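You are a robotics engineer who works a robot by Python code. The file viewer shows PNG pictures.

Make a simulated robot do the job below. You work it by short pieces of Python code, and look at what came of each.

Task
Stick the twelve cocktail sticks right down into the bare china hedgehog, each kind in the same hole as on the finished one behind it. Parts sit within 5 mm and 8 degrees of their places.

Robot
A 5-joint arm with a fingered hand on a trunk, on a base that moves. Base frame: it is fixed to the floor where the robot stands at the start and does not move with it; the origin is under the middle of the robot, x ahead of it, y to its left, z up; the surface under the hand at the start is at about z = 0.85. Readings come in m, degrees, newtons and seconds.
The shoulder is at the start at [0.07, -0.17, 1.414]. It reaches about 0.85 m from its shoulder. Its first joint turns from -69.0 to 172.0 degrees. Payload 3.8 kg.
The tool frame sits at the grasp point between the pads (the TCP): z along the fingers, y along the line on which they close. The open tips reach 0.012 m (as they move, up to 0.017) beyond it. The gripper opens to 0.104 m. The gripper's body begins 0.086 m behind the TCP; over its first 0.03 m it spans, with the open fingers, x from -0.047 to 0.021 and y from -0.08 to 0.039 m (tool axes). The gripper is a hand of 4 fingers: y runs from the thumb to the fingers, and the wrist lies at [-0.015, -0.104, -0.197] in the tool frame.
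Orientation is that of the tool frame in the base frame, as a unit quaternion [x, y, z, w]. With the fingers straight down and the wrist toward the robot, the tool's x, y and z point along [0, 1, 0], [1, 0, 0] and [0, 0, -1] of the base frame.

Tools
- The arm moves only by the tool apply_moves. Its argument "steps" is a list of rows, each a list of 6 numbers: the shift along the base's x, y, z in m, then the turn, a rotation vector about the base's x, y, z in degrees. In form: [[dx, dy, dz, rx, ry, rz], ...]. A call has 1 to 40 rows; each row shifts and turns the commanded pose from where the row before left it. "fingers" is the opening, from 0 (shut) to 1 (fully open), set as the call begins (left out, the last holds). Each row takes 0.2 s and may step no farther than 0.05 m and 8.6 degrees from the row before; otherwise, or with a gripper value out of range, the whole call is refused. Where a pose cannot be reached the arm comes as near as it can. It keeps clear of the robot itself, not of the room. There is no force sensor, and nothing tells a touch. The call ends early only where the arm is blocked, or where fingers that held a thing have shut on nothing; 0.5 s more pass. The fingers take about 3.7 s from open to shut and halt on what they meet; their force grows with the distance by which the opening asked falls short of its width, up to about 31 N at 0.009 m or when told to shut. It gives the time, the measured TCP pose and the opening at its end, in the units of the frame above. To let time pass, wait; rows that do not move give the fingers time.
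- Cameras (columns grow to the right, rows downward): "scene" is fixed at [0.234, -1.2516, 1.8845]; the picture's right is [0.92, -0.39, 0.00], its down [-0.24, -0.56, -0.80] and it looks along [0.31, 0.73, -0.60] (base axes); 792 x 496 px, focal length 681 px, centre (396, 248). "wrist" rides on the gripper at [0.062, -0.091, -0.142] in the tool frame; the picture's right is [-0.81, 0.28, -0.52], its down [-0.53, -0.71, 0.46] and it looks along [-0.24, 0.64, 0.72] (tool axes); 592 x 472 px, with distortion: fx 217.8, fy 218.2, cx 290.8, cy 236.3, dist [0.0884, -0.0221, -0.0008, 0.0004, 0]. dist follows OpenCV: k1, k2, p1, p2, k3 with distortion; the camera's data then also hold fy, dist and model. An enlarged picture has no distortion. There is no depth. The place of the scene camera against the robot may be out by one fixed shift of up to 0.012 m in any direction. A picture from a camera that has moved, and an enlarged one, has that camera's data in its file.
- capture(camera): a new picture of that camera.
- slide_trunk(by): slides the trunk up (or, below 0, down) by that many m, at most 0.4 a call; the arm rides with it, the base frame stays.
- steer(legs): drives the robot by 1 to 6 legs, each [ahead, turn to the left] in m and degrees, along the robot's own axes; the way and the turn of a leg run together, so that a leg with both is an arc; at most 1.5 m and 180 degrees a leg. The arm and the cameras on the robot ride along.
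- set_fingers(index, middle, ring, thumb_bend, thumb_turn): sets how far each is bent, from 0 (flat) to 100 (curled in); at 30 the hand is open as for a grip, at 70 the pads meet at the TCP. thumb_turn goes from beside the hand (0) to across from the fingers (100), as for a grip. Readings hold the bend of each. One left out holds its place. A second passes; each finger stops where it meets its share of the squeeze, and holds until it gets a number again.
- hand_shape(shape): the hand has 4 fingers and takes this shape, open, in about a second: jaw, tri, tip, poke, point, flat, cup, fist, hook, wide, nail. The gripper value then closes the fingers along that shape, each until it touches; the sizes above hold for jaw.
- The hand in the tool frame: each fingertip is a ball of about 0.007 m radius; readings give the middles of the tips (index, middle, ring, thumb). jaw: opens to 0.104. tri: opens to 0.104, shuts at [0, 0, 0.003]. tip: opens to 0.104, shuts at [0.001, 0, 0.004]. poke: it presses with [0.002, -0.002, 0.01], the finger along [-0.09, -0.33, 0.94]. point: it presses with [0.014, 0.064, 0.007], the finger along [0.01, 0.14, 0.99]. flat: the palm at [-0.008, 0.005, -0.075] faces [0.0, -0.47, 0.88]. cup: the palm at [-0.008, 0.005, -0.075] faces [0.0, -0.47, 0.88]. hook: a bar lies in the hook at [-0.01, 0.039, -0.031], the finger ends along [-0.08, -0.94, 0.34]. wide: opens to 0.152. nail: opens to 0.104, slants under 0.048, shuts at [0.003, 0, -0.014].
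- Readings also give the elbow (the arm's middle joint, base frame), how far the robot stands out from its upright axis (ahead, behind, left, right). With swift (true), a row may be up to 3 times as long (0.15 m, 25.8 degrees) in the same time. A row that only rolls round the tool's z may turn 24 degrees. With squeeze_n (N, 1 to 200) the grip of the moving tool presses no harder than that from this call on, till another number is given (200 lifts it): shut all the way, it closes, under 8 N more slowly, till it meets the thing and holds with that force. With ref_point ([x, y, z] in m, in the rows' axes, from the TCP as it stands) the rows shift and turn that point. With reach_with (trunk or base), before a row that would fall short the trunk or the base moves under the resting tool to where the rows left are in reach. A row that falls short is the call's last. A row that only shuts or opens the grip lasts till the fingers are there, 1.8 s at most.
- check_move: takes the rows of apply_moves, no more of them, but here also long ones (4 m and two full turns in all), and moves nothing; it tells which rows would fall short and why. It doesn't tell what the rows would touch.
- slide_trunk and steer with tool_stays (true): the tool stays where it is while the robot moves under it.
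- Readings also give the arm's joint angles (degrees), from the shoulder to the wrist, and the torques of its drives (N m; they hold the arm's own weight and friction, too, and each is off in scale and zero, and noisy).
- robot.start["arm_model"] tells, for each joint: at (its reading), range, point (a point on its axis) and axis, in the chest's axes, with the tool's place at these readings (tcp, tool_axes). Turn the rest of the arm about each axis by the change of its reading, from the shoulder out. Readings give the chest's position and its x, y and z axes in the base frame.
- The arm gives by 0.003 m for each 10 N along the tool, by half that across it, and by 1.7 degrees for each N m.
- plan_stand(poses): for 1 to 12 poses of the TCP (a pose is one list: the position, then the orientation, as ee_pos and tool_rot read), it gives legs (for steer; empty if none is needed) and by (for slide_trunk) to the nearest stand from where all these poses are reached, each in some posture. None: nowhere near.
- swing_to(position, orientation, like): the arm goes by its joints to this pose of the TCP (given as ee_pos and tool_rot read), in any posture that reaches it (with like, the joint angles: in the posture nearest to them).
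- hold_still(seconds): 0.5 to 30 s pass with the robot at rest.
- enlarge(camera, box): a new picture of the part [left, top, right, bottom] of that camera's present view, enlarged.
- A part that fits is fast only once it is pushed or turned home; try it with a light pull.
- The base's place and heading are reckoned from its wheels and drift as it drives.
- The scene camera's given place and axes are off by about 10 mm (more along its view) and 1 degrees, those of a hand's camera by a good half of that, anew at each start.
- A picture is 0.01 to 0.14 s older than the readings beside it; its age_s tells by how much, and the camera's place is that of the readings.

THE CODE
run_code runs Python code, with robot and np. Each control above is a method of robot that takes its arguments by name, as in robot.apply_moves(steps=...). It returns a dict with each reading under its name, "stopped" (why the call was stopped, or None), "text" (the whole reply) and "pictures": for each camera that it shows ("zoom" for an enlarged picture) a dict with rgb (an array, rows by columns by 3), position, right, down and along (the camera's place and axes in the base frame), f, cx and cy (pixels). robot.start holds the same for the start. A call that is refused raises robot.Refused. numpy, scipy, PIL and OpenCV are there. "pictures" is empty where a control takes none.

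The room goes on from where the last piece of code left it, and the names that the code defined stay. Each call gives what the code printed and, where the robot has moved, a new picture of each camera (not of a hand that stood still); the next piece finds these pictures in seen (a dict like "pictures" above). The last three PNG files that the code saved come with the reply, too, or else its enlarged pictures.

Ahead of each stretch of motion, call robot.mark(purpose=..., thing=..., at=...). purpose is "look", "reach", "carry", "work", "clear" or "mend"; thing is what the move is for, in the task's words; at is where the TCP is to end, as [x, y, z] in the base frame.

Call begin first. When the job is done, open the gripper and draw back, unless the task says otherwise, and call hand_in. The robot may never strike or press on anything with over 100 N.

Request:
begin()

```text
The code runs in /workdir/runs/start0.
clock: 0.0
ee_pos: [0.4423, -0.4351, 1.0289]
tool_rot: [0.708, 0.707, 0.001, 0.0]
opening: 0.1037
shape: jaw
bend: [30.0, 30.0, 30.0, 30.0, 97.0]
fingertips: [[0.0062, 0.0574, 0.003], [-0.0114, 0.059, 0.0038], [-0.0279, 0.0587, -0.0002], [-0.0009, -0.0593, 0.0016]]
joint angles: [-53.0, 109.9, 0.0, 104.5, 0.0, -14.5, 109.9]
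joint torques: [8.72, 6.53, 0.18, -0.07, 0.13, -0.1, -0.01]
elbow: [0.1805, -0.4859, 1.4592]
trunk travel left (down, up): [-0.866, 0.074]
robot x, y, heading: [0.0015, -0.0014, 0.3]
stands out: [0.519, 0.272, 0.309, 0.559]
chest position: [-0.0006, 0.0002, 1.4134]
chest axes: [[1.0, 0.0, 0.0], [0.0, 1.0, 0.0003], [0.0, -0.0003, 1.0]]
at 0 s; pictures: scene, wrist
```

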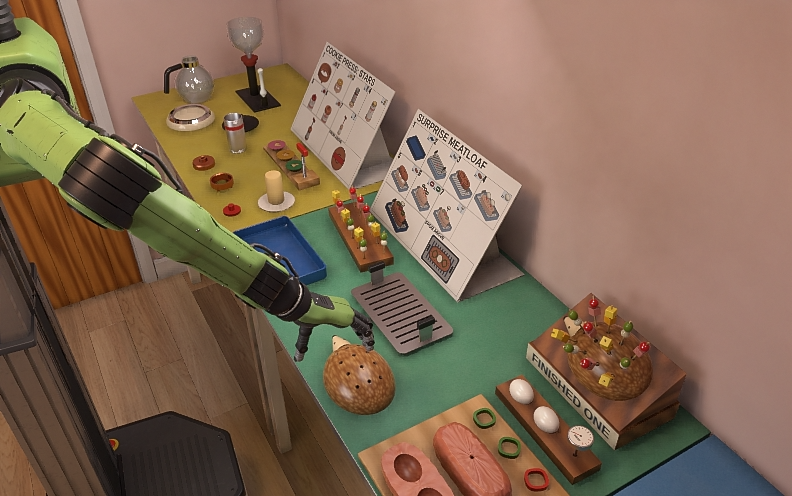

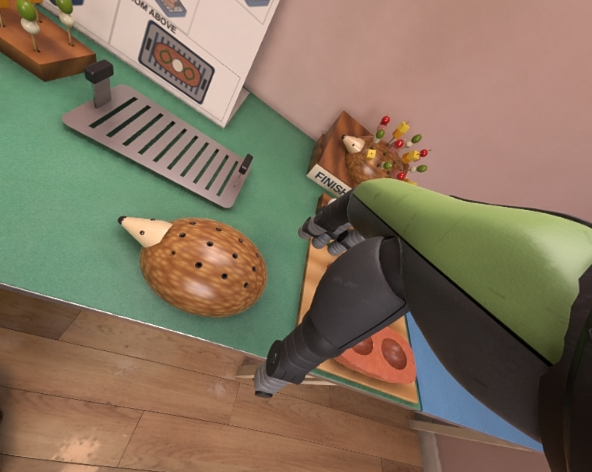

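```python
from PIL import Image
import json
print({k:v for k,v in robot.start.items() if k not in('pictures',)})
def sv(p,name): Image.fromarray(p['rgb']).save(name)
def info(p): return {k:v for k,v in p.items() if k!='rgb'}
for k,p in robot.start['pictures'].items(): print(k,info(p))
Z={}
for n,b in dict(fin=[530,280,690,420],rack=[310,170,430,290],hog=[310,320,420,425]).items():
    r=robot.enlarge(camera='scene',box=b); Z[n]=r['pictures']['zoom']; sv(Z[n],n+'.png'); print(info(Z[n]),Z[n]['rgb'].shape)
```

```text
{'stopped': None, 'text': 'clock: 0.0\nee_pos: [0.4423, -0.4351, 1.0289]\ntool_rot: [0.708, 0.707, 0.001, 0.0]\nopening: 0.1037\nshape: jaw\nbend: [30.0, 30.0, 30.0, 30.0, 97.0]\nfingertips: [[0.0062, 0.0574, 0.003], [-0.0114, 0.059, 0.0038], [-0.0279, 0.0587, -0.0002], [-0.0009, -0.0593, 0.0016]]\njoint angles: [-53.0, 109.9, 0.0, 104.5, 0.0, -14.5, 109.9]\njoint torques: [8.72, 6.53, 0.18, -0.07, 0.13, -0.1, -0.01]\nelbow: [0.1805, -0.4859, 1.4592]\ntrunk travel left (down, up): [-0.866, 0.074]\nrobot x, y, heading: [0.0015, -0.0014, 0.3]\nstands out: [0.519, 0.272, 0.309, 0.559]\nchest position: [-0.0006, 0.0002, 1.4134]\nchest axes: [[1.0, 0.0, 0.0], [0.0, 1.0, 0.0003], [0.0, -0.0003, 1.0]]', 'clock': 0.0, 'ee_pos': [0.4423, -0.4351, 1.0289], 'tool_rot': [0.708, 0.707, 0.001, 0.0], 'opening': 0.1037, 'shape': 'jaw', 'bend': [30.0, 30.0, 30.0, 30.0, 97.0], 'fingertips': [[0.0062, 0.0574, 0.003], [-0.0114, 0.059, 0.0038], [-0.0279, 0.0587, -0.0002], [-0.0009, -0.0593, 0.0016]], 'joint angles': [-53.0, 109.9, 0.0, 104.5, 0.0, -14.5, 109.9], 'joint torques': [8.72, 6.53, 0.18, -0.07, 0.13, -0.1, -0.01], 'elbow': [0.1805, -0.4859, 1.4592], 'trunk travel left (down, up)': [-0.866, 0.074], 'robot x, y, heading': [0.0015, -0.0014, 0.3], 'stands out': [0.519, 0.272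, 0.309, 0.559], 'chest position': [-0.0006, 0.0002, 1.4134], 'chest axes': [[1.0, 0.0, 0.0], [0.0, 1.0, 0.0003], [0.0, -0.0003, 1.0]], 'arm_model': {'at': [-53.0, 109.88, 0.0, 104.48, 0.0, -14.49, 109.88], 'range': [[-66.0, 170.0], [-23.0, 147.0], [0.0, 0.0], [2.0, 144.0], [0.0, 0.0], [-115.0, 115.0], [-172.0, 172.0]], 'point': [[0.0699, -0.1, 0.0001], [0.0699, -0.1692, 0.0001], [0.0976, -0.265, 0.021], [0.18, -0.4885, 0.046], [0.2389, -0.4941, -0.0288], [0.3382, -0.4488, -0.1877], [0.3713, -0.4489, -0.2317]], 'axis': [[0.0, -1.0, 0.0003], [-0.6019, 0.0002, 0.7986], [0.0, 0.0, 0.0], [0.751, 0.3402, 0.5659], [0.0, 0.0, 0.0], [0.751, 0.3402, 0.5659], [0.6019, -0.0003, -0.7986]], 'slides': [False, False, False, False, False, False, False], 'tcp': [0.4426, -0.4339, -0.385], 'tool_axes': [[0.0, 1.0, -0.0004], [1.0, 0.0, 0.0001], [0.0001, -0.0004, -1.0]]}}
scene {'position': array([ 0.234 , -1.2516,  1.8845]), 'right': array([ 0.9206, -0.3906,  0.    ]), 'down': array([-0.2357, -0.5555, -0.7974]), 'along': array([ 0.3114,  0.734 , -0.6035]), 'f': 681.4, 'cx': 396.0, 'cy': 248.0, 'age_s': 0.029}
wrist {'position': array([ 0.3522, -0.3717,  1.1699]), 'right': array([ 0.275 , -0.8104,  0.5175]), 'down': array([-0.7138, -0.5326, -0.4548]), 'along': array([ 0.6441, -0.2444, -0.7248]), 'f': 217.8, 'cx': 290.8, 'cy': 236.3, 'fy': 218.2, 'dist': array([ 0.0884, -0.0221, -0.0008,  0.0004,  0.    ]), 'model': 'radial', 'age_s': 0.055}
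{'position': array([ 0.234 , -1.2516,  1.8845]), 'right': array([ 0.9206, -0.3906,  0.    ]), 'down': array([-0.2357, -0.5555, -0.7974]), 'along': array([ 0.3114,  0.734 , -0.6035]), 'f': 2414.0, 'cx': -362.2, 'cy': -113.4, 'age_s': 0.029} (496, 792, 3)
{'position': array([ 0.234 , -1.2516,  1.8845]), 'right': array([ 0.9206, -0.3906,  0.    ]), 'down': array([-0.2357, -0.5555, -0.7974]), 'along': array([ 0.3114,  0.734 , -0.6035]), 'f': 2816.3, 'cx': 503.5, 'cy': 322.4, 'age_s': 0.029} (496, 792, 3)
{'position': array([ 0.234 , -1.2516,  1.8845]), 'right': array([ 0.9206, -0.3906,  0.    ]), 'down': array([-0.2357, -0.5555, -0.7974]), 'along': array([ 0.3114,  0.734 , -0.6035]), 'f': 3218.7, 'cx': 542.4, 'cy': -340.1, 'age_s': 0.029} (496, 792, 3)
at 0 s; pictures: fin.png, rack.png, hog.png
```

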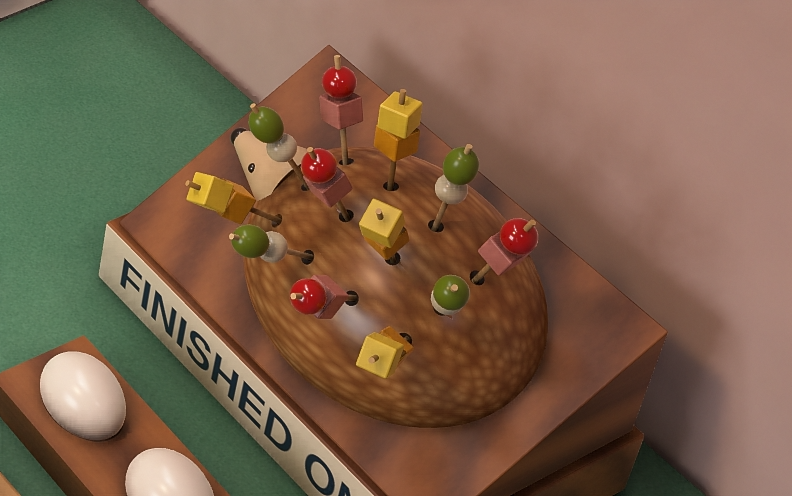

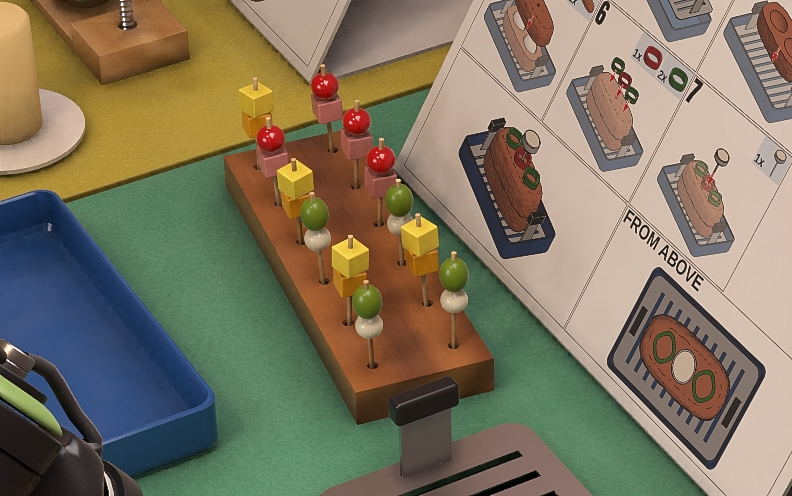

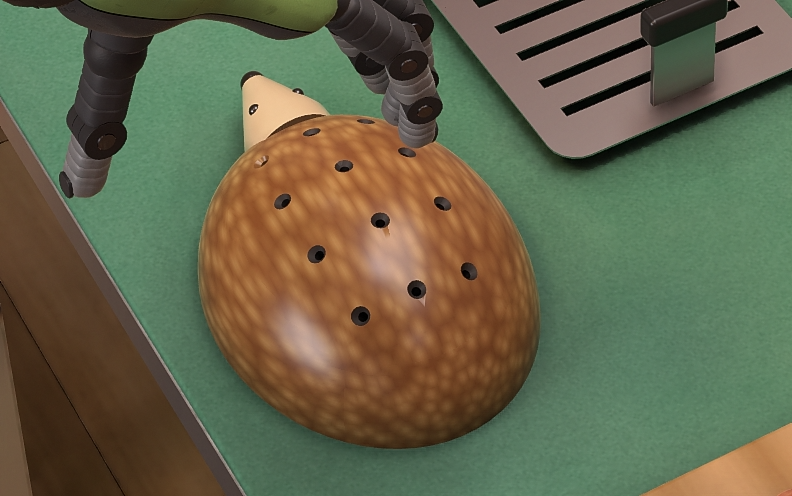

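```python
for n,c,b in [('w_hog','wrist',[110,195,280,330]),('w_fin','wrist',[320,100,440,195]),('w_rack','wrist',[0,0,120,96])]:
    r=robot.enlarge(camera=c,box=b); Z[n]=r['pictures']['zoom']; sv(Z[n],n+'.png'); print(info(Z[n]),Z[n]['rgb'].shape)
```

```text
{'position': array([ 0.3522, -0.3717,  1.1699]), 'right': array([ 0.275 , -0.8104,  0.5175]), 'down': array([-0.7138, -0.5326, -0.4548]), 'along': array([ 0.6441, -0.2444, -0.7248]), 'f': 778.3, 'cx': 623.5, 'cy': 146.7, 'age_s': 0.055} (476, 592, 3)
{'position': array([ 0.3522, -0.3717,  1.1699]), 'right': array([ 0.275 , -0.8104,  0.5175]), 'down': array([-0.7138, -0.5326, -0.4548]), 'along': array([ 0.6441, -0.2444, -0.7248]), 'f': 1116.6, 'cx': -145.0, 'cy': 677.4, 'age_s': 0.055} (476, 592, 3)
{'position': array([ 0.3522, -0.3717,  1.1699]), 'right': array([ 0.275 , -0.8104,  0.5175]), 'down': array([-0.7138, -0.5326, -0.4548]), 'along': array([ 0.6441, -0.2444, -0.7248]), 'f': 1161.2, 'cx': 1432.3, 'cy': 1159.7, 'age_s': 0.055} (476, 592, 3)
at 0 s; pictures: w_hog.png, w_fin.png, w_rack.png
```

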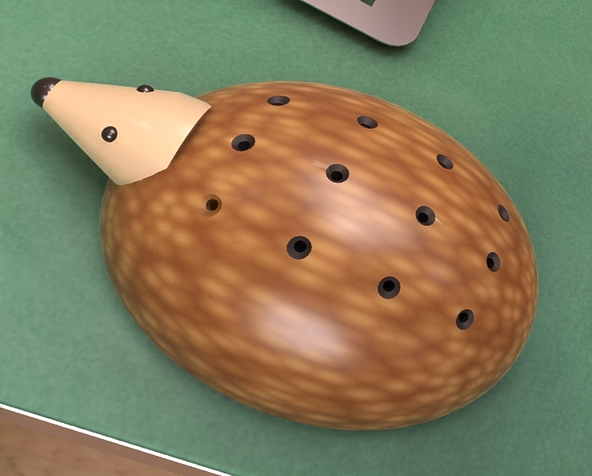

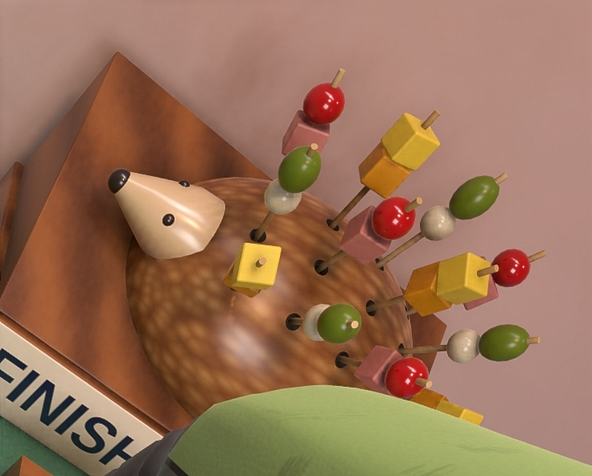

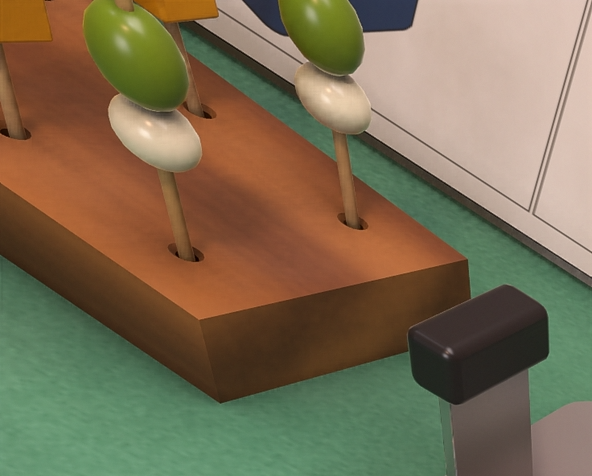

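```python
import cv2
from scipy.spatial.transform import Rotation as Rot
from scipy.optimize import least_squares
np.set_printoptions(precision=4,suppress=True,linewidth=150)
def ray(p,u,v):
    if 'dist' in p:
        K=np.array([[p['f'],0,p['cx']],[0,p.get('fy',p['f']),p['cy']],[0,0,1]])
        x,y=cv2.undistortPoints(np.array([[[u,v]]],float),K,np.array(p['dist']))[0,0]
    else: x,y=(u-p['cx'])/p['f'],(v-p['cy'])/p['f']
    d=x*np.array(p['right'])+y*np.array(p['down'])+np.array(p['along'])
    return np.array(p['position']),d/np.linalg.norm(d)
def proj(p,X):
    X=np.atleast_2d(X)-p['position']
    x=X@p['right'];y=X@p['down'];z=X@p['along'];x=x/z;y=y/z
    if 'dist' in p:
        k1,k2,p1,p2,k3=p['dist'];r2=x*x+y*y;s=1+k1*r2+k2*r2**2+k3*r2**3
        x,y=x*s+2*p1*x*y+p2*(r2+2*x*x),y*s+p1*(r2+2*y*y)+2*p2*x*y
    return np.stack([p['f']*x+p['cx'],p.get('fy',p['f'])*y+p['cy']],-1).squeeze()
def tri(rays):
    A=np.zeros((3,3));b=np.zeros(3)
    for o,d in rays:
        M=np.eye(3)-np.outer(d,d);A+=M;b+=M@o
    X=np.linalg.solve(A,b)
    return X,[ (np.eye(3)-np.outer(d,d))@(X-o) for o,d in rays]
def onz(p,u,v,z):
    o,d=ray(p,u,v);return o+d*(z-o[2])/d[2]
names=[r+str(i) for r in 'LMR' for i in (1,2,3,4)]
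hs=dict(zip(names,[(261,160),(282,201),(316,254),(360,316),(311,131),(343,166),(380,220),(416,289),(366,121),(407,152),(442,203),(468,271)]))
hw=dict(zip(names,[(211,204),(299,247),(389,287),(464,319),(243,142),(337,173),(425,215),(493,262),(278,100),(367,122),(444,161),(503,213)]))
H0={}
for n in names:
    X,e=tri([ray(Z['hog'],*hs[n]),ray(Z['w_hog'],*hw[n])]);H0[n]=X;print(n,X,e[0]*2)
print('nose',tri([ray(Z['hog'],251,78),ray(Z['w_hog'],44,92)]))
fs=dict(L2=((307,257),(232,236)),L3=((351,298),(293,297)),M1=((303,186),(252,106)),M2=((346,215),(309,150)),M3=((393,258),(380,214)),R2=((391,186),(402,91)),L1=((275,219),(188,184)),M4=((443,310),(452,291)),R3=((436,225),(469,146)))
fw=dict(L2=((293,321),(355,325)),L3=((342,360),(428,384)),M1=((258,235),(315,146)),M2=((321,267),(420,201)),M3=((372,308),(496,269)),R2=((333,224),(437,113)),L1=((236,298),(262,262)),M4=((402,349),(539,340)),R3=((379,264),(506,176)))
for n in fs:
    a,e=tri([ray(Z['fin'],*fs[n][0]),ray(Z['w_fin'],*fw[n][0])]);b,e2=tri([ray(Z['fin'],*fs[n][1]),ray(Z['w_fin'],*fw[n][1])])
    print(n,a,b,np.linalg.norm(b-a).round(4),(b-a)/np.linalg.norm(b-a),np.linalg.norm(e[0]*2).round(4),np.linalg.norm(e2[0]*2).round(4))
for s,w in [((371,365),(185,254)),((454,346),(352,221)),((356,393),(201,320)),((494,359),(467,260)),((360,423),(221,402)),((349,323),(14,133)),((427,303),(201,113))]:
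    print(tri([ray(Z['rack'],*s),ray(Z['w_rack'],*w)]))
```

```text
L1 [ 0.4858 -0.3294  0.8927] [-0.0233 -0.0048 -0.0107]
L2 [ 0.4838 -0.3626  0.9014] [-0.0236 -0.0045 -0.0104]
L3 [ 0.4863 -0.3967  0.903 ] [-0.0238 -0.0043 -0.0103]
L4 [ 0.493  -0.4284  0.8959] [-0.0242 -0.0043 -0.0102]
M1 [ 0.5117 -0.3236  0.8934] [-0.0211 -0.0063 -0.0121]
M2 [ 0.5139 -0.3581  0.9045] [-0.0209 -0.0062 -0.0119]
M3 [ 0.5165 -0.3941  0.9066] [-0.0216 -0.0059 -0.0117]
M4 [ 0.5183 -0.4279  0.8993] [-0.0226 -0.0055 -0.0115]
R1 [ 0.538  -0.3222  0.8872] [-0.0193 -0.0072 -0.0129]
R2 [ 0.5443 -0.3555  0.8974] [-0.0193 -0.0072 -0.0129]
R3 [ 0.5462 -0.3901  0.8997] [-0.0198 -0.0069 -0.0126]
R4 [ 0.5434 -0.4234  0.894 ] [-0.021  -0.0064 -0.0122]
nose (array([ 0.5063, -0.2529,  0.862 ]), [array([-0.0114, -0.0032, -0.0064]), array([0.0114, 0.0032, 0.0064])])
L2 [ 0.892  -0.5813  0.971 ] [ 0.8401 -0.5809  1.0065] 0.0629 [-0.8255  0.0064  0.5644] 0.019 0.0189
L3 [ 0.8944 -0.6148  0.9717] [ 0.8435 -0.6273  1.0067] 0.063 [-0.8069 -0.1992  0.5561] 0.0201 0.0189
M1 [ 0.9143 -0.5445  0.9815] [ 0.8871 -0.5249  1.0327] 0.0612 [-0.4449  0.3206  0.8362] 0.0173 0.0157
M2 [ 0.9148 -0.5784  0.9899] [ 0.884  -0.5748  1.0455] 0.0636 [-0.4846  0.0563  0.8729] 0.0188 0.0166
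M3 [ 0.9173 -0.6136  0.9906] [ 0.8889 -0.6254  1.0451] 0.0626 [-0.4546 -0.1891  0.8704] 0.0192 0.0169
R2 [ 0.943  -0.5764  0.9987] [ 0.941  -0.5701  1.0612] 0.0628 [-0.0316  0.0994  0.9945] 0.0179 0.0163
L1 [ 0.8939 -0.5507  0.9646] [ 0.8473 -0.5332  0.998 ] 0.06 [-0.7774  0.2918  0.5572] 0.0265 0.0178
M4 [ 0.9251 -0.646   0.9823] [ 0.8972 -0.6725  1.0338] 0.0643 [-0.4329 -0.4126  0.8015] 0.018 0.0171
R3 [ 0.9455 -0.6094  0.999 ] [ 0.9447 -0.6172  1.0619] 0.0634 [-0.0111 -0.1221  0.9925] 0.0193 0.0176
(array([0.6836, 0.0114, 0.8345]), [array([-0.0004, -0.0024, -0.003 ]), array([0.0004, 0.0024, 0.003 ])])
(array([0.7338, 0.0018, 0.8413]), [array([-0.0003, -0.0021, -0.0027]), array([0.0003, 0.0021, 0.0027])])
(array([ 0.6661, -0.0085,  0.8325]), [array([-0.0006, -0.0025, -0.0033]), array([0.0006, 0.0025, 0.0033])])
(array([ 0.7489, -0.0248,  0.8448]), [array([-0.0005, -0.0025, -0.0032]), array([0.0005, 0.0025, 0.0032])])
(array([ 0.6686, -0.0053,  0.804 ]), [array([-0.0014, -0.0034, -0.0045]), array([0.0014, 0.0034, 0.0045])])
(array([0.6898, 0.0668, 0.8283]), [array([ 0.0001, -0.0013, -0.0015]), array([-0.0001,  0.0013,  0.0015])])
(array([0.7367, 0.0529, 0.8386]), [array([ 0.    , -0.0018, -0.0022]), array([-0.    ,  0.0018,  0.0022])])
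at 0 s; pictures: none, as the robot has not moved
```

```python
import pickle,os
AM=robot.start['arm_model']
JI=[0,1,3,5,6]
q0=np.array(AM['at'])[JI]; PT=np.array(AM['point'])[JI]; AX=np.array(AM['axis'])[JI]; AX/=np.linalg.norm(AX,axis=1)[:,None]
RNG=np.array(AM['range'])[JI]
T0p=np.array(AM['tcp']);T0R=Rot.from_matrix(np.array(AM['tool_axes']).T).as_matrix()
def rod(a,t):
    K=np.array([[0,-a[2],a[1]],[a[2],0,-a[0]],[-a[1],a[0],0]]);return np.eye(3)+np.sin(t)*K+(1-np.cos(t))*K@K
def fk(q,full=False):
    R=np.eye(3);t=np.zeros(3);P=[];A=[]
    for i in range(5):
        P.append(R@PT[i]+t);A.append(R@AX[i])
        Ri=rod(AX[i],np.radians(q[i]-q0[i]));t=R@(PT[i]-Ri@PT[i])+t;R=R@Ri
    if full: return R@T0p+t,R@T0R,np.array(P),np.array(A)
    return R@T0p+t,R@T0R
print(fk([0,0,0,0,0],True))
def zoom(cam,c,w=None):
    W,Hh=(792,496) if cam=='scene' else (592,472)
    if w is None: w=W/6
    h=w*Hh/W
    l=min(max(c[0]-w/2,0),W-w);t=min(max(c[1]-h/2,0),Hh-h)
    return robot.enlarge(camera=cam,box=[int(round(l)),int(round(t)),int(round(l+w)),int(round(t+h))])['pictures']['zoom']
Z['hog6']=zoom('scene',(358,372));Z['hand6']=zoom('scene',(335,330));Z['w_hand']=zoom('wrist',(310,300),260)
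for n in ['hog6','hand6','w_hand']: sv(Z[n],n+'.png');print(info(Z[n]))
```

```text
(array([ 0.0347, -0.1544, -0.8433]), array([[-0.0001,  0.7987, -0.6017],
       [ 1.    , -0.0001, -0.0003],
       [-0.0003, -0.6017, -0.7987]]), array([[ 0.0699, -0.1   ,  0.0001],
       [ 0.0699, -0.1692,  0.0001],
       [ 0.0996, -0.1693, -0.3394],
       [ 0.0701, -0.1695, -0.6229],
       [ 0.07  , -0.1694, -0.678 ]]), array([[ 0.    , -1.    ,  0.0003],
       [-1.    , -0.    , -0.0001],
       [ 0.0001, -1.    ,  0.0003],
       [ 0.0001, -1.    ,  0.0003],
       [ 0.0002, -0.0003, -1.    ]]))
{'position': array([ 0.234 , -1.2516,  1.8845]), 'right': array([ 0.9206, -0.3906,  0.    ]), 'down': array([-0.2357, -0.5555, -0.7974]), 'along': array([ 0.3114,  0.734 , -0.6035]), 'f': 4088.2, 'cx': 624.0, 'cy': -496.0, 'age_s': 0.029}
{'position': array([ 0.234 , -1.2516,  1.8845]), 'right': array([ 0.9206, -0.3906,  0.    ]), 'down': array([-0.2357, -0.5555, -0.7974]), 'along': array([ 0.3114,  0.734 , -0.6035]), 'f': 4088.2, 'cx': 762.0, 'cy': -244.0, 'age_s': 0.029}
{'position': array([ 0.3522, -0.3717,  1.1699]), 'right': array([ 0.275 , -0.8104,  0.5175]), 'down': array([-0.7138, -0.5326, -0.4548]), 'along': array([ 0.6441, -0.2444, -0.7248]), 'f': 511.5, 'cx': 254.3, 'cy': 96.2, 'age_s': 0.055}
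at 0 s; pictures: hog6.png, hand6.png, w_hand.png
```

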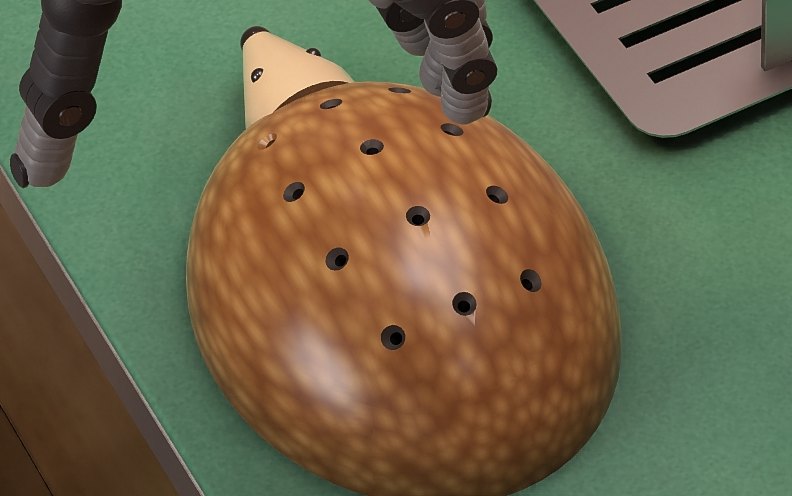

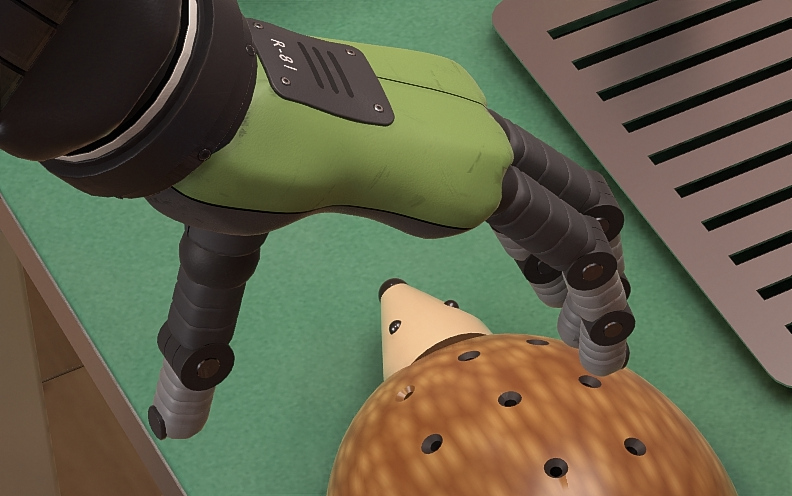

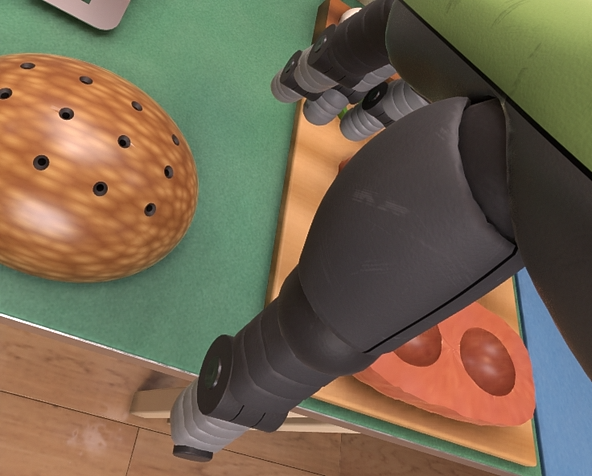

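```python
S0=robot.start
def pose(r): return np.array(r['ee_pos']),Rot.from_quat(r['tool_rot']).as_matrix()
def tipsW(r):
    p,R=pose(r);return np.array(r['fingertips'])@R.T+p
def ov(p,X,rad=0.007,col=(255,0,0),im=None):
    im=p['rgb'].copy() if im is None else im
    for x in np.atleast_2d(X):
        u=proj(p,x);d=(x-p['position'])@p['along']
        cv2.circle(im,(int(u[0]*16),int(u[1]*16)),int(16*rad*p['f']/d),col,1,cv2.LINE_AA,4)
    return im
a=ov(Z['hand6'],tipsW(S0));b=ov(Z['w_hand'],tipsW(S0))
def hcat(L):
    h=max(i.shape[0] for i in L);return np.hstack([np.pad(i,((0,h-i.shape[0]),(0,0),(0,0))) for i in L])
def svi(im,n): Image.fromarray(im).save(n)
svi(hcat([a,b]),'a.png')
Z['s_tray']=zoom('scene',(440,290),220);Z['w_tray']=zoom('wrist',(165,120),230)
sv(Z['s_tray'],'b.png');sv(Z['w_tray'],'c.png')
```

```text
at 0 s; pictures: a.png, b.png, c.png
```

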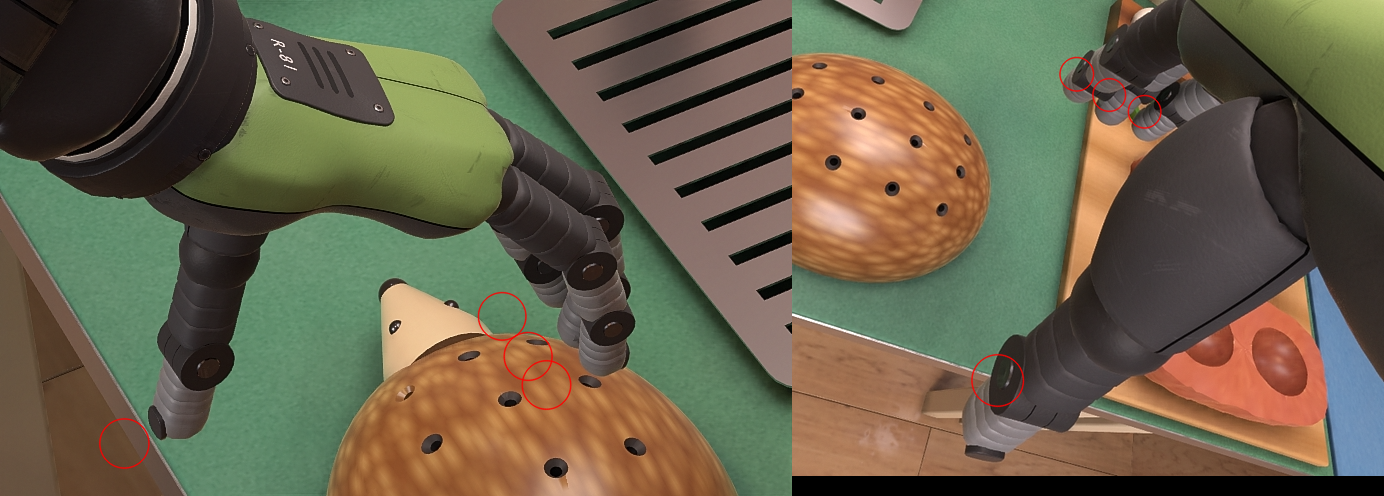

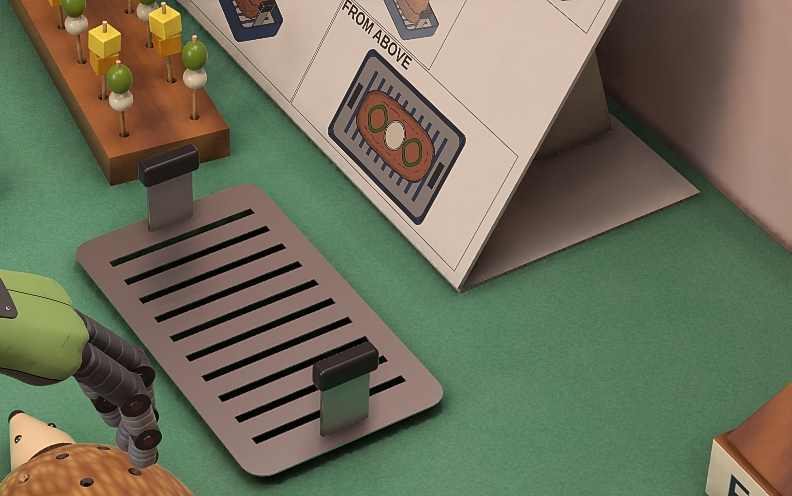

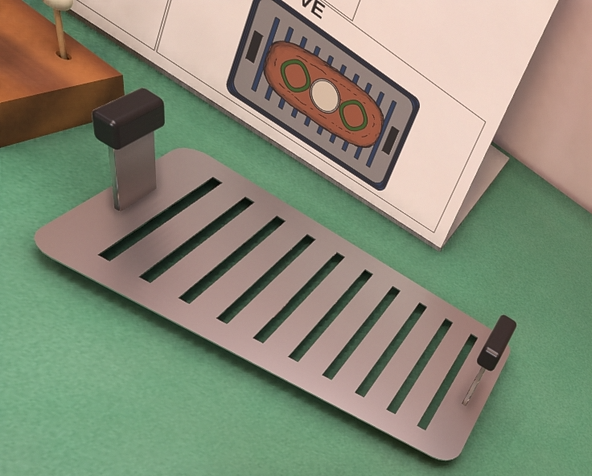

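```python
p0,R0=pose(S0)
W0=S0['pictures']['wrist'];SC0=S0['pictures']['scene']
def camR(p):
    M=np.array([p['right'],p['down'],p['along']]).T;U,_,V=np.linalg.svd(M);return U@V
def fix(p,c):
    R=camR(p);q=dict(p);q['position']=np.array(p['position'])+R@c[:3];R2=R@Rot.from_rotvec(c[3:6]).as_matrix()
    q['right'],q['down'],q['along']=R2.T;return q
M=[]
for n in names: M.append((n,Z['hog'],hs[n],Z['w_hog'],hw[n]))
M.append(('nose',Z['hog'],(251,80),Z['w_hog'],(46,92)))
M.append(('eye',Z['hog'],(253,109),Z['w_hog'],(110,134)))
for n in fs:
    if n not in('L1','M4'):M.append(('f'+n,Z['fin'],fs[n][0],Z['w_fin'],fw[n][0]))
    M.append(('ft'+n,Z['fin'],fs[n][1],Z['w_fin'],fw[n][1]))
for i,(s,w) in enumerate([((371,365),(185,254)),((454,346),(352,221)),((356,393),(201,320)),((494,359),(467,260)),((360,423),(221,402)),((349,323),(14,133)),((427,303),(201,113))]): M.append(('r%d'%i,Z['rack'],s,Z['w_rack'],w))
for i,(s,w) in enumerate([((112,263),(103,256)),((252,211),(218,180)),((254,441),(422,428)),((404,379),(473,336)),((459,291),(441,250)),((454,269),(435,231)),((517,155),(485,121)),((395,135),(325,95)),((699,193),(509,158)),((291,101),(157,51))]): M.append(('t%d'%i,Z['s_tray'],s,Z['w_tray'],w))
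TW=tipsW(S0)
def res(c,out=False):
    r=[];P={}
    for n,a,ua,b,ub in M:
        a=fix(a,c[:6]);b=fix(b,c[6:]);X,e=tri([ray(a,*ua),ray(b,*ub)]);P[n]=X;r+=list(e[0]*2/0.0007)
    a=fix(Z['hand6'],c[:6]);b=fix(Z['w_hand'],c[6:])
    r+=list((proj(a,TW[3])-(183,415))/4)+list((proj(a,TW[2])-(603,351))/4)
    r+=list((proj(b,TW[3])-(199,422))/4)+list((proj(b,TW[0])-(288,85))/2)+list((proj(b,TW[1])-(321,107))/2)+list((proj(b,TW[2])-(357,123))/2)
    for g in (['r0','r1','r2','r3','r5','r6'],['t0','t1','t2','t3'],['r4','t4','t8']):
        z=np.array([P[k][2] for k in g]);r+=list((z-z.mean())/0.0015)
    r+=list(c/np.array([.012,.012,.02,.017,.017,.017,.006,.006,.012,.01,.01,.01]))
    return P if out else np.array(r)
s=least_squares(res,np.zeros(12));C=s.x;print(C,s.cost);print(res(C)[-37:])
P0=res(C,True)
for k,v in P0.items():print(k,v)
```

```text
[-0.0018  0.0041  0.0092 -0.006  -0.0112  0.0115  0.0005 -0.005   0.0094 -0.0008 -0.0045 -0.0016] 16.998265390541416
[-0.6526 -0.1204  0.1868  0.16    0.6631 -0.5795 -0.6015  0.0065 -0.1367 -0.2997  0.3481  0.4721  0.8396 -0.3866  0.2959 -0.6841 -0.2063  0.1415
  0.32    0.725   0.4314 -1.4763 -1.2917  1.1118  0.1799 -0.154   0.342   0.4616 -0.3532 -0.6561  0.6792  0.0772 -0.8389  0.784  -0.0823 -0.4467
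 -0.1557]
L1 [ 0.4758 -0.3333  0.8993]
L2 [ 0.4746 -0.3644  0.9057]
L3 [ 0.4777 -0.3968  0.9056]
L4 [ 0.4847 -0.4272  0.8973]
M1 [ 0.4995 -0.329   0.9025]
M2 [ 0.5026 -0.361   0.9111]
M3 [ 0.5061 -0.3947  0.9109]
M4 [ 0.5087 -0.4269  0.9017]
R1 [ 0.5241 -0.3282  0.8975]
R2 [ 0.5311 -0.359   0.9052]
R3 [ 0.534  -0.3912  0.9052]
R4 [ 0.5326 -0.4228  0.8975]
nose [ 0.4927 -0.2647  0.8761]
eye [ 0.4853 -0.2923  0.8872]
fL2 [ 0.8744 -0.5751  0.9663]
ftL2 [ 0.824  -0.5743  1.0012]
fL3 [ 0.8777 -0.6078  0.9663]
ftL3 [ 0.8286 -0.6197  1.0005]
fM1 [ 0.8952 -0.5395  0.9771]
ftM1 [ 0.8686 -0.5201  1.0271]
fM2 [ 0.8969 -0.5723  0.9846]
ftM2 [ 0.8672 -0.5684  1.0386]
fM3 [ 0.9003 -0.6066  0.9845]
ftM3 [ 0.8734 -0.6178  1.0374]
fR2 [ 0.9245 -0.5704  0.9928]
ftR2 [ 0.9231 -0.564   1.0535]
ftL1 [ 0.8295 -0.5282  0.9938]
ftM4 [ 0.8826 -0.664   1.0258]
fR3 [ 0.9278 -0.6026  0.9925]
ftR3 [ 0.9281 -0.6099  1.0534]
r0 [ 0.6408 -0.0474  0.8784]
r1 [ 0.6919 -0.0473  0.8766]
r2 [ 0.6245 -0.0662  0.8776]
r3 [ 0.7085 -0.0676  0.8762]
r4 [ 0.627  -0.0627  0.8516]
r5 [ 0.6438 -0.0029  0.8769]
r6 [ 0.6922 -0.0048  0.8774]
t0 [ 0.5951 -0.1472  0.8629]
t1 [ 0.6947 -0.1371  0.8635]
t2 [ 0.6154 -0.3255  0.863 ]
t3 [ 0.7178 -0.3119  0.8602]
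t4 [ 0.7854 -0.251   0.8553]
t5 [ 0.7861 -0.2419  0.8657]
t6 [ 0.8289 -0.236   0.9378]
t7 [ 0.7935 -0.1409  0.8965]
t8 [ 0.9718 -0.2276  0.8539]
t9 [ 0.7627 -0.0453  0.8657]
at 0 s; pictures: none, as the robot has not moved
```

```python
Z['rack6']=zoom('scene',(361,224));Z['fin6']=zoom('scene',(603,335));Z['fin6b']=zoom('scene',(603,360))
def up(p,box,k):
    l,t,r,b=box;q=dict(p);q['rgb']=cv2.resize(p['rgb'][t:b,l:r],None,fx=k,fy=k,interpolation=cv2.INTER_CUBIC)
    q['f']=p['f']*k;q['cx']=(p['cx']-l+.5)*k-.5;q['cy']=(p['cy']-t+.5)*k-.5;return q
Z['rack12']=up(Z['rack6'],(180,0,620,496),2);sv(Z['rack12'],'a.png');sv(Z['fin6'],'b.png');sv(Z['fin6b'],'c.png')
```

```text
at 0 s; pictures: a.png, b.png, c.png
```

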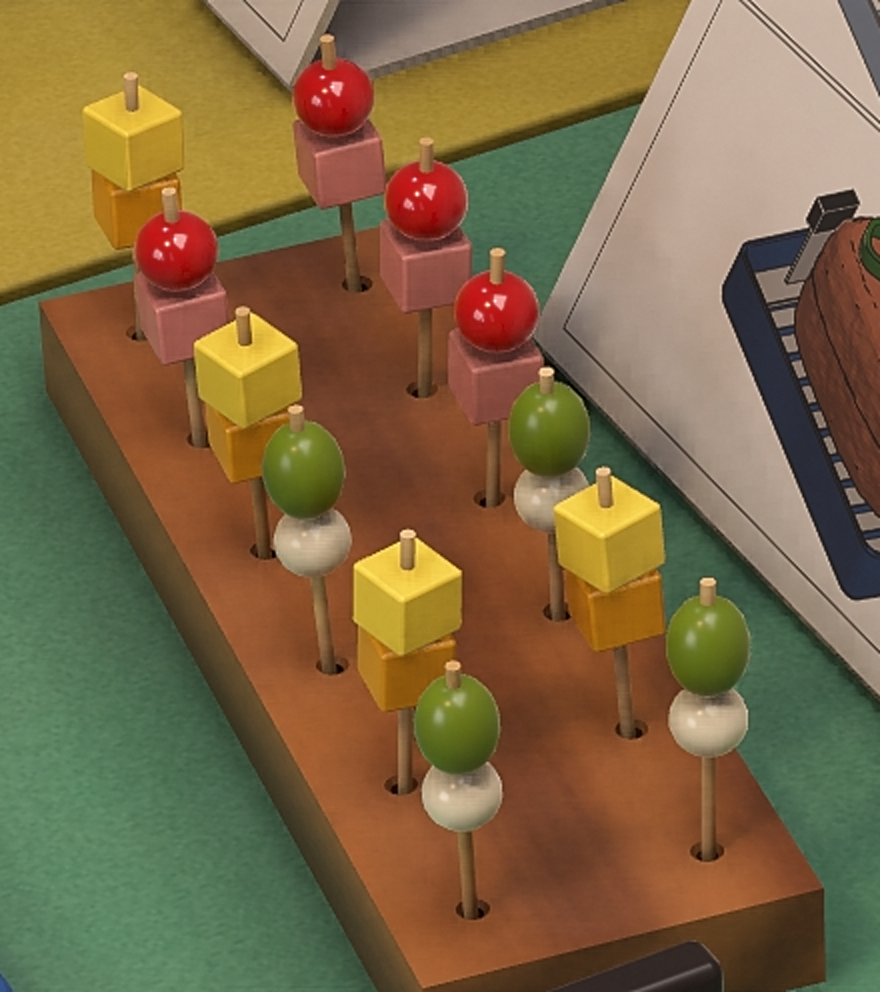

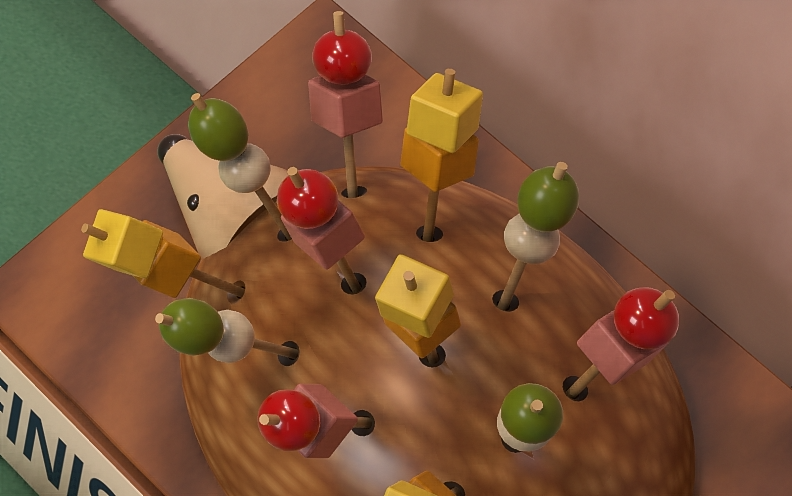

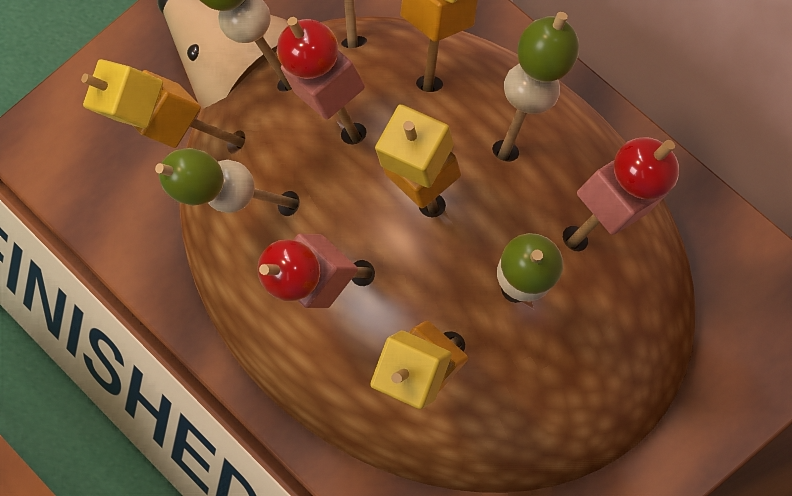

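```python
pr=fix(Z['rack12'],C[:6])
rk_h=dict(A1=(472,909),A2=(401,785),A3=(332,665),A4=(266,550),A5=(202,438),A6=(141,332),B1=(707,852),B2=(630,729),B3=(558,612),B4=(489,499),B5=(421,390),B6=(357,284))
rk_t=dict(A1=(453,666),A2=(407,535),A3=(295,411),A4=(243,312),A5=(169,191),A6=(130,77),B1=(708,583),B2=(603,472),B3=(546,372),B4=(497,253),B5=(426,142),B6=(327,39))
KIND=dict(A1='o',A2='c',A3='o',A4='c',A5='r',A6='c',B1='o',B2='c',B3='o',B4='r',B5='r',B6='r')
WANT=dict(L1='c',L2='o',L3='r',L4='c',M1='o',M2='r',M3='c',M4='o',R1='r',R2='c',R3='o',R4='r')
RH={}
for k in rk_h:
    RH[k]=onz(pr,*rk_h[k],0.877);X,e=tri([ray(pr,*rk_t[k]),(RH[k],np.array([0,0,1.]))]);print(k,RH[k],X[2].round(4),e[0]*2)
for c in [[(354,581),(403,615),(461,571),(412,539)],[(554,514),(607,551),(661,511),(612,478)],[(195,350),(248,386),(299,347),(248,314)],[(83,116),(130,150),(181,113),(137,85)]]:
    P=np.array([onz(pr,*u,0.94) for u in c]);d=np.roll(P,-1,0)-P;print(np.linalg.norm(d,axis=1),np.degrees(np.arctan2(d[:,1],d[:,0])))
for u in [(708,583),(708,645),(708,718)]: print('B1',tri([ray(pr,*u),(RH['B1'],np.array([0,0,1.]))])[0])
for u in [(497,253),(497,310),(495,375)]: print('B4',tri([ray(pr,*u),(RH['B4'],np.array([0,0,1.]))])[0])
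for u in [(407,535),(407,576),(406,597),(405,660)]: print('A2',tri([ray(pr,*u),(RH['A2'],np.array([0,0,1.]))])[0])
f6h=dict(L1=(236,291),L2=(288,352),L3=(363,423),L4=(453,494),M1=(287,234),M2=(354,283),M3=(432,355),R1=(354,191),R2=(429,233),R3=(506,300),R4=(575,388))
f6t=dict(L1=(85,228),L2=(160,319),L3=(265,420),L4=(397,528),M1=(196,97),M2=(293,172),M3=(408,276),M4=(537,405),R1=(338,14),R2=(449,73),R3=(562,166),R4=(670,295))
wh={k:v[0] for k,v in fw.items() if k not in('L1','M4','R3')};wt={k:v[1] for k,v in fw.items()};wt.update(R1=(343,70),R4=(543,254))
def hogmodel(x):
    H={};D={}
    for i in range(4):
        m=x[i*8:i*8+8]
        H['M%d'%(i+1)]=np.array([0,m[0],m[1]]);D['M%d'%(i+1)]=np.array([0,np.sin(m[2]),np.cos(m[2])])
        for s,sg in(('L',-1),('R',1)):
            H[s+str(i+1)]=np.array([sg*m[3],m[4],m[5]]);d=np.array([sg*m[6],m[7],1]);D[s+str(i+1)]=d/np.linalg.norm(d)
    return H,D
def res2(x):
    H,D=hogmodel(x);L=x[32];Rb=rod([0,0,1],x[33]);tb=np.array([x[34],-0.378,0.85]);Rf=Rot.from_rotvec(x[35:38]).as_matrix();tf=x[38:41];c=C+x[41:53];r=[]
    a,b,e,f=fix(Z['hog'],c[:6]),fix(Z['w_hog'],c[6:]),fix(Z['fin6'],c[:6]),fix(Z['w_fin'],c[6:])
    for n in names:
        r+=list(proj(a,Rb@H[n]+tb)-hs[n])+list(proj(b,Rb@H[n]+tb)-hw[n])
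        if n in f6h:r+=list(proj(e,Rf@H[n]+tf)-f6h[n])
        if n in wh:r+=list(proj(f,Rf@H[n]+tf)-wh[n])
        T=Rf@(H[n]+L*D[n])+tf;r+=list(proj(e,T)-f6t[n])
        if n in wt:r+=list(proj(f,T)-wt[n])
    return np.r_[r,res(c)]
x=np.r_[np.concatenate([[y,0.058,y*8,0.028,y,0.05,0.5,y*8] for y in(0.05,0.017,-0.017,-0.05)]),0.061,0.09,0.504,0,-0.5,0,0.93,-0.59,0.93,np.zeros(12)]
s=least_squares(res2,x);x=s.x;print(s.cost,np.abs(s.fun).max(),x[32:])
HM,DM=hogmodel(x);C=C+x[41:53];Rb=rod([0,0,1],x[33]);tb=np.array([x[34],-0.378,0.85]);XH=x.copy()
HW={n:Rb@HM[n]+tb for n in names};DW={n:Rb@DM[n] for n in names}
for n in names:print(n,HM[n],DM[n],np.degrees(np.arccos(DM[n][2])).round(1),HW[n],DW[n])
```

```text
A1 [ 0.6421 -0.0459  0.877 ] 0.9368 [ 0.001  -0.0003 -0.    ]
A2 [ 0.6434 -0.0025  0.877 ] 0.9386 [-0.004   0.0013  0.    ]
A3 [0.6445 0.0413 0.877 ] 0.9407 [ 0.0037 -0.0012  0.    ]
A4 [0.6457 0.0849 0.877 ] 0.9371 [ 0.0011 -0.0003 -0.    ]
A5 [0.647 0.129 0.877] 0.9401 [ 0.0027 -0.0008  0.    ]
A6 [0.6481 0.1724 0.877 ] 0.9422 [-0.0021  0.0006  0.    ]
B1 [ 0.6914 -0.0479  0.877 ] 0.943 [-0.0018  0.0007 -0.    ]
B2 [ 0.6923 -0.0039  0.877 ] 0.941 [ 0.0031 -0.0011  0.    ]
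B3 [0.6935 0.0395 0.877 ] 0.9372 [ 0.0001 -0.      0.    ]
B4 [0.6949 0.083  0.877 ] 0.939 [-0.0041  0.0014 -0.    ]
B5 [0.6959 0.1267 0.877 ] 0.94 [-0.0039  0.0013  0.    ]
B6 [0.6974 0.1706 0.877 ] 0.9403 [ 0.0029 -0.0009  0.    ]
[0.0152 0.0178 0.0148 0.0174] [ -71.5104   30.2597  109.731  -150.7915]
[0.0166 0.0168 0.0152 0.0164] [ -72.6088   29.1393  108.0073 -155.7607]
[0.0174 0.0167 0.0164 0.0162] [ -71.5057   32.1744  109.4281 -151.0324]
[0.0173 0.0171 0.0151 0.0159] [ -73.8218   32.2435  109.1155 -154.6686]
B1 [ 0.6923 -0.0482  0.943 ]
B1 [ 0.6921 -0.0482  0.9281]
B1 [ 0.6919 -0.0481  0.9103]
B4 [0.6969 0.0823 0.939 ]
B4 [0.6966 0.0824 0.9248]
B4 [0.6961 0.0826 0.9085]
A2 [ 0.6454 -0.0031  0.9386]
A2 [ 0.6451 -0.0031  0.9287]
A2 [ 0.6449 -0.003   0.9236]
A2 [ 0.6445 -0.0028  0.9081]
32.29057193403234 2.373715011764773 [ 0.061   0.0936  0.5043  0.0243 -0.4861  0.0987  0.926  -0.5864  0.931  -0.0004  0.0019  0.0021  0.0013 -0.     -0.0006 -0.0001  0.     -0.0002
  0.0003  0.0005  0.0003]
L1 [-0.0239  0.0475  0.0485] [-0.4414  0.3366  0.8318] 33.7 [ 0.476  -0.3329  0.8985] [-0.4709  0.2939  0.8318]
L2 [-0.0282  0.0165  0.0557] [-0.4608  0.1001  0.8818] 28.1 [ 0.4747 -0.3642  0.9057] [-0.4682  0.0566  0.8818]
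L3 [-0.0282 -0.0161  0.0556] [-0.4616 -0.1157  0.8795] 28.4 [ 0.4777 -0.3967  0.9056] [-0.4488 -0.1583  0.8795]
L4 [-0.0239 -0.0471  0.0475] [-0.4389 -0.3469  0.8289] 34.0 [ 0.4849 -0.4271  0.8975] [-0.4046 -0.3864  0.8289]
M1 [0.     0.0493 0.0524] [0.     0.3686 0.9296] 21.6 [ 0.4997 -0.3289  0.9024] [-0.0344  0.367   0.9296]
M2 [0.     0.0171 0.0614] [0.     0.1111 0.9938] 6.4 [ 0.5027 -0.361   0.9114] [-0.0104  0.1106  0.9938]
M3 [ 0.     -0.0169  0.0613] [ 0.     -0.128   0.9918] 7.4 [ 0.5059 -0.3948  0.9113] [ 0.012  -0.1275  0.9918]
M4 [ 0.     -0.049   0.0519] [ 0.     -0.3825  0.924 ] 22.5 [ 0.5089 -0.4268  0.9019] [ 0.0357 -0.3808  0.924 ]
R1 [0.0239 0.0475 0.0485] [0.4414 0.3366 0.8318] 33.7 [ 0.5237 -0.3284  0.8985] [0.408  0.3764 0.8318]
R2 [0.0282 0.0165 0.0557] [0.4608 0.1001 0.8818] 28.1 [ 0.5308 -0.3589  0.9057] [0.4495 0.1427 0.8818]
R3 [ 0.0282 -0.0161  0.0556] [ 0.4616 -0.1157  0.8795] 28.4 [ 0.5339 -0.3914  0.9056] [ 0.4704 -0.0721  0.8795]
R4 [ 0.0239 -0.0471  0.0475] [ 0.4389 -0.3469  0.8289] 34.0 [ 0.5325 -0.4226  0.8975] [ 0.4694 -0.3044  0.8289]
at 0 s; pictures: none, as the robot has not moved
```

```python
# symmetrise fore/aft
for r_ in 'LMR':
    for i,j in((1,4),(2,3)):
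        f_=np.array([1,-1,1.])
        for Q in(HM,DM):
            m=(Q[r_+str(i)]+Q[r_+str(j)]*f_)/2
            if Q is DM:m/=np.linalg.norm(m)
            Q[r_+str(i)]=m;Q[r_+str(j)]=m*f_
HW={n:Rb@HM[n]+tb for n in names};DW={n:Rb@DM[n] for n in names}
sc=fix(SC0,C[:6])
print('table edge',[onz(sc,*u,0.85) for u in[(262,312),(375,493),(133,96)]],'leg',onz(sc,283,450,0))
for z in(0.2,0.3):print('base',[onz(sc,*u,z) for u in[(143,412),(205,430),(228,447),(243,490)]])
print('poster top',[tri([ray(sc,*u),(P0['t4']+o,(P0['t6']-P0['t5'])/np.linalg.norm(P0['t6']-P0['t5']))]) for u,o in[((521,184),0),((419,109),np.array([-0.036,0.30,0]))]], onz(sc,371,208,0.853))
def Rz(t):return rod([0,0,1],np.radians(t))
def ik(P,d,st,qi,a=np.array([0,0,1.]),g=np.zeros(3),it=40):
    # st=(chest pos, chest R); point g of the tool at P; tool axis a along d
    Pc=st[1].T@(P-st[0]);dc=st[1].T@d;q=np.array(qi,float)
    for _ in range(it):
        p,R,Pj,A=fk(q,True);p=p+R@g;z=R@a
        e=np.r_[Pc-p,0.2*(dc-z)]
        if np.linalg.norm(e)<2e-6:break
        J=np.vstack([np.cross(A,p-Pj).T,0.2*np.cross(A,z).T])
        dq=np.degrees(np.linalg.solve(J.T@J+(1e-6+0.05*e@e)*np.eye(5),J.T@e));m=np.abs(dq).max()
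        q=np.clip(q+dq*min(1,25/m),RNG[:,0],RNG[:,1])
    return q,np.linalg.norm(e)
import time
def sv_min(q,a=np.array([0,0,1.])):
    p,R,Pj,A=fk(q,True);J=np.vstack([np.cross(A,p-Pj).T,0.2*np.cross(A,R@a).T]);return np.linalg.svd(J)[1][-1]
def show(bx,by,th,h):
    st=(np.array([bx,by,h]),Rz(th));print('stand',bx,by,th,h)
    for n,P,d in [(n,HW[n]+DW[n]*0.06,-DW[n]) for n in names]+[(k,RH[k]+[0,0,0.05],np.array([0,0,-1.])) for k in('A1','A6','B1','B6')]:
        q,e=ik(P,d,st,[20,15,60,-30,0]);p,R,Pj,A=fk(q,True);R=st[1]@R
        print(n,q.round(0),round(e,4),'yaw',np.degrees(np.arctan2(R[1,1],R[0,1])).round(0),'offplane',np.degrees(np.arcsin(st[1]@A[2]@d)).round(0),round(sv_min(q),3))
t=time.time();show(0.1,0,10,1.41);print(time.time()-t)
```

```text
table edge [array([ 0.3782, -0.1003,  0.85  ]), array([ 0.4436, -0.6172,  0.85  ]), array([0.233 , 1.1899, 0.85  ])] leg [0.3989 0.1716 0.    ]
base [array([0.0197, 0.3298, 0.2   ]), array([0.1843, 0.1839, 0.2   ]), array([0.2354, 0.0951, 0.2   ]), array([ 0.2442, -0.0636,  0.2   ])]
base [array([0.0325, 0.2356, 0.3   ]), array([0.1873, 0.0984, 0.3   ]), array([0.2353, 0.0149, 0.3   ]), array([ 0.2436, -0.1342,  0.3   ])]
poster top [(array([ 0.9353, -0.2287,  1.1112]), [array([ 0.0015, -0.0016, -0.0008]), array([-0.0015,  0.0016,  0.0008])]), (array([0.8802, 0.0905, 1.1355]), [array([ 0.027 , -0.02  , -0.0144]), array([-0.027 ,  0.02  ,  0.0144])])] [0.7454 0.1797 0.853 ]
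stand 0.1 0 10 1.41
L1 [-66. 100. 120. -15.   1.] 0.0018 yaw 98.0 offplane -1.0 0.009
L2 [-54.  69.  97.  32.  15.] 0.0526 yaw 73.0 offplane -6.0 0.052
L3 [-62.  87.  81.  50.   1.] 0.0 yaw 98.0 offplane -0.0 0.003
L4 [-38.  60.  58.  63.  50.] 0.0 yaw 35.0 offplane -28.0 0.078
M1 [-30.  43. 126. -65.  28.] 0.0 yaw 6.0 offplane -17.0 0.066
M2 [-27.  49. 124. -81.  78.] 0.0 yaw -40.0 offplane -36.0 0.035
M3 [  -5.   36.  111. -115.  109.] 0.0527 yaw -98.0 offplane -43.0 0.003
M4 [  -2.   39.   99. -105.   88.] 0.1019 yaw -81.0 offplane -61.0 0.037
R1 [  1.  26. 106. -98.   9.] 0.0 yaw -10.0 offplane -5.0 0.088
R2 [   6.   31.   98. -105.   38.] 0.0 yaw -43.0 offplane -22.0 0.092
R3 [  15.   34.   81. -113.   61.] 0.0 yaw -76.0 offplane -32.0 0.08
R4 [  33.   35.   45. -112.   75.] 0.0 yaw -107.0 offplane -36.0 0.065
A1 [  7.  -2.  98. -69.  -3.] 0.0 yaw 13.0 offplane 2.0 0.099
A6 [ 22. -22.  72. -63. -35.] 0.0 yaw 47.0 offplane 20.0 0.094
B1 [ 15.  -0.  88. -66.  -1.] 0.0 yaw 11.0 offplane 0.0 0.103
B6 [ 31. -19.  59. -57. -27.] 0.0 yaw 42.0 offplane 16.0 0.09
0.04656863212585449
at 0 s; pictures: none, as the robot has not moved
```

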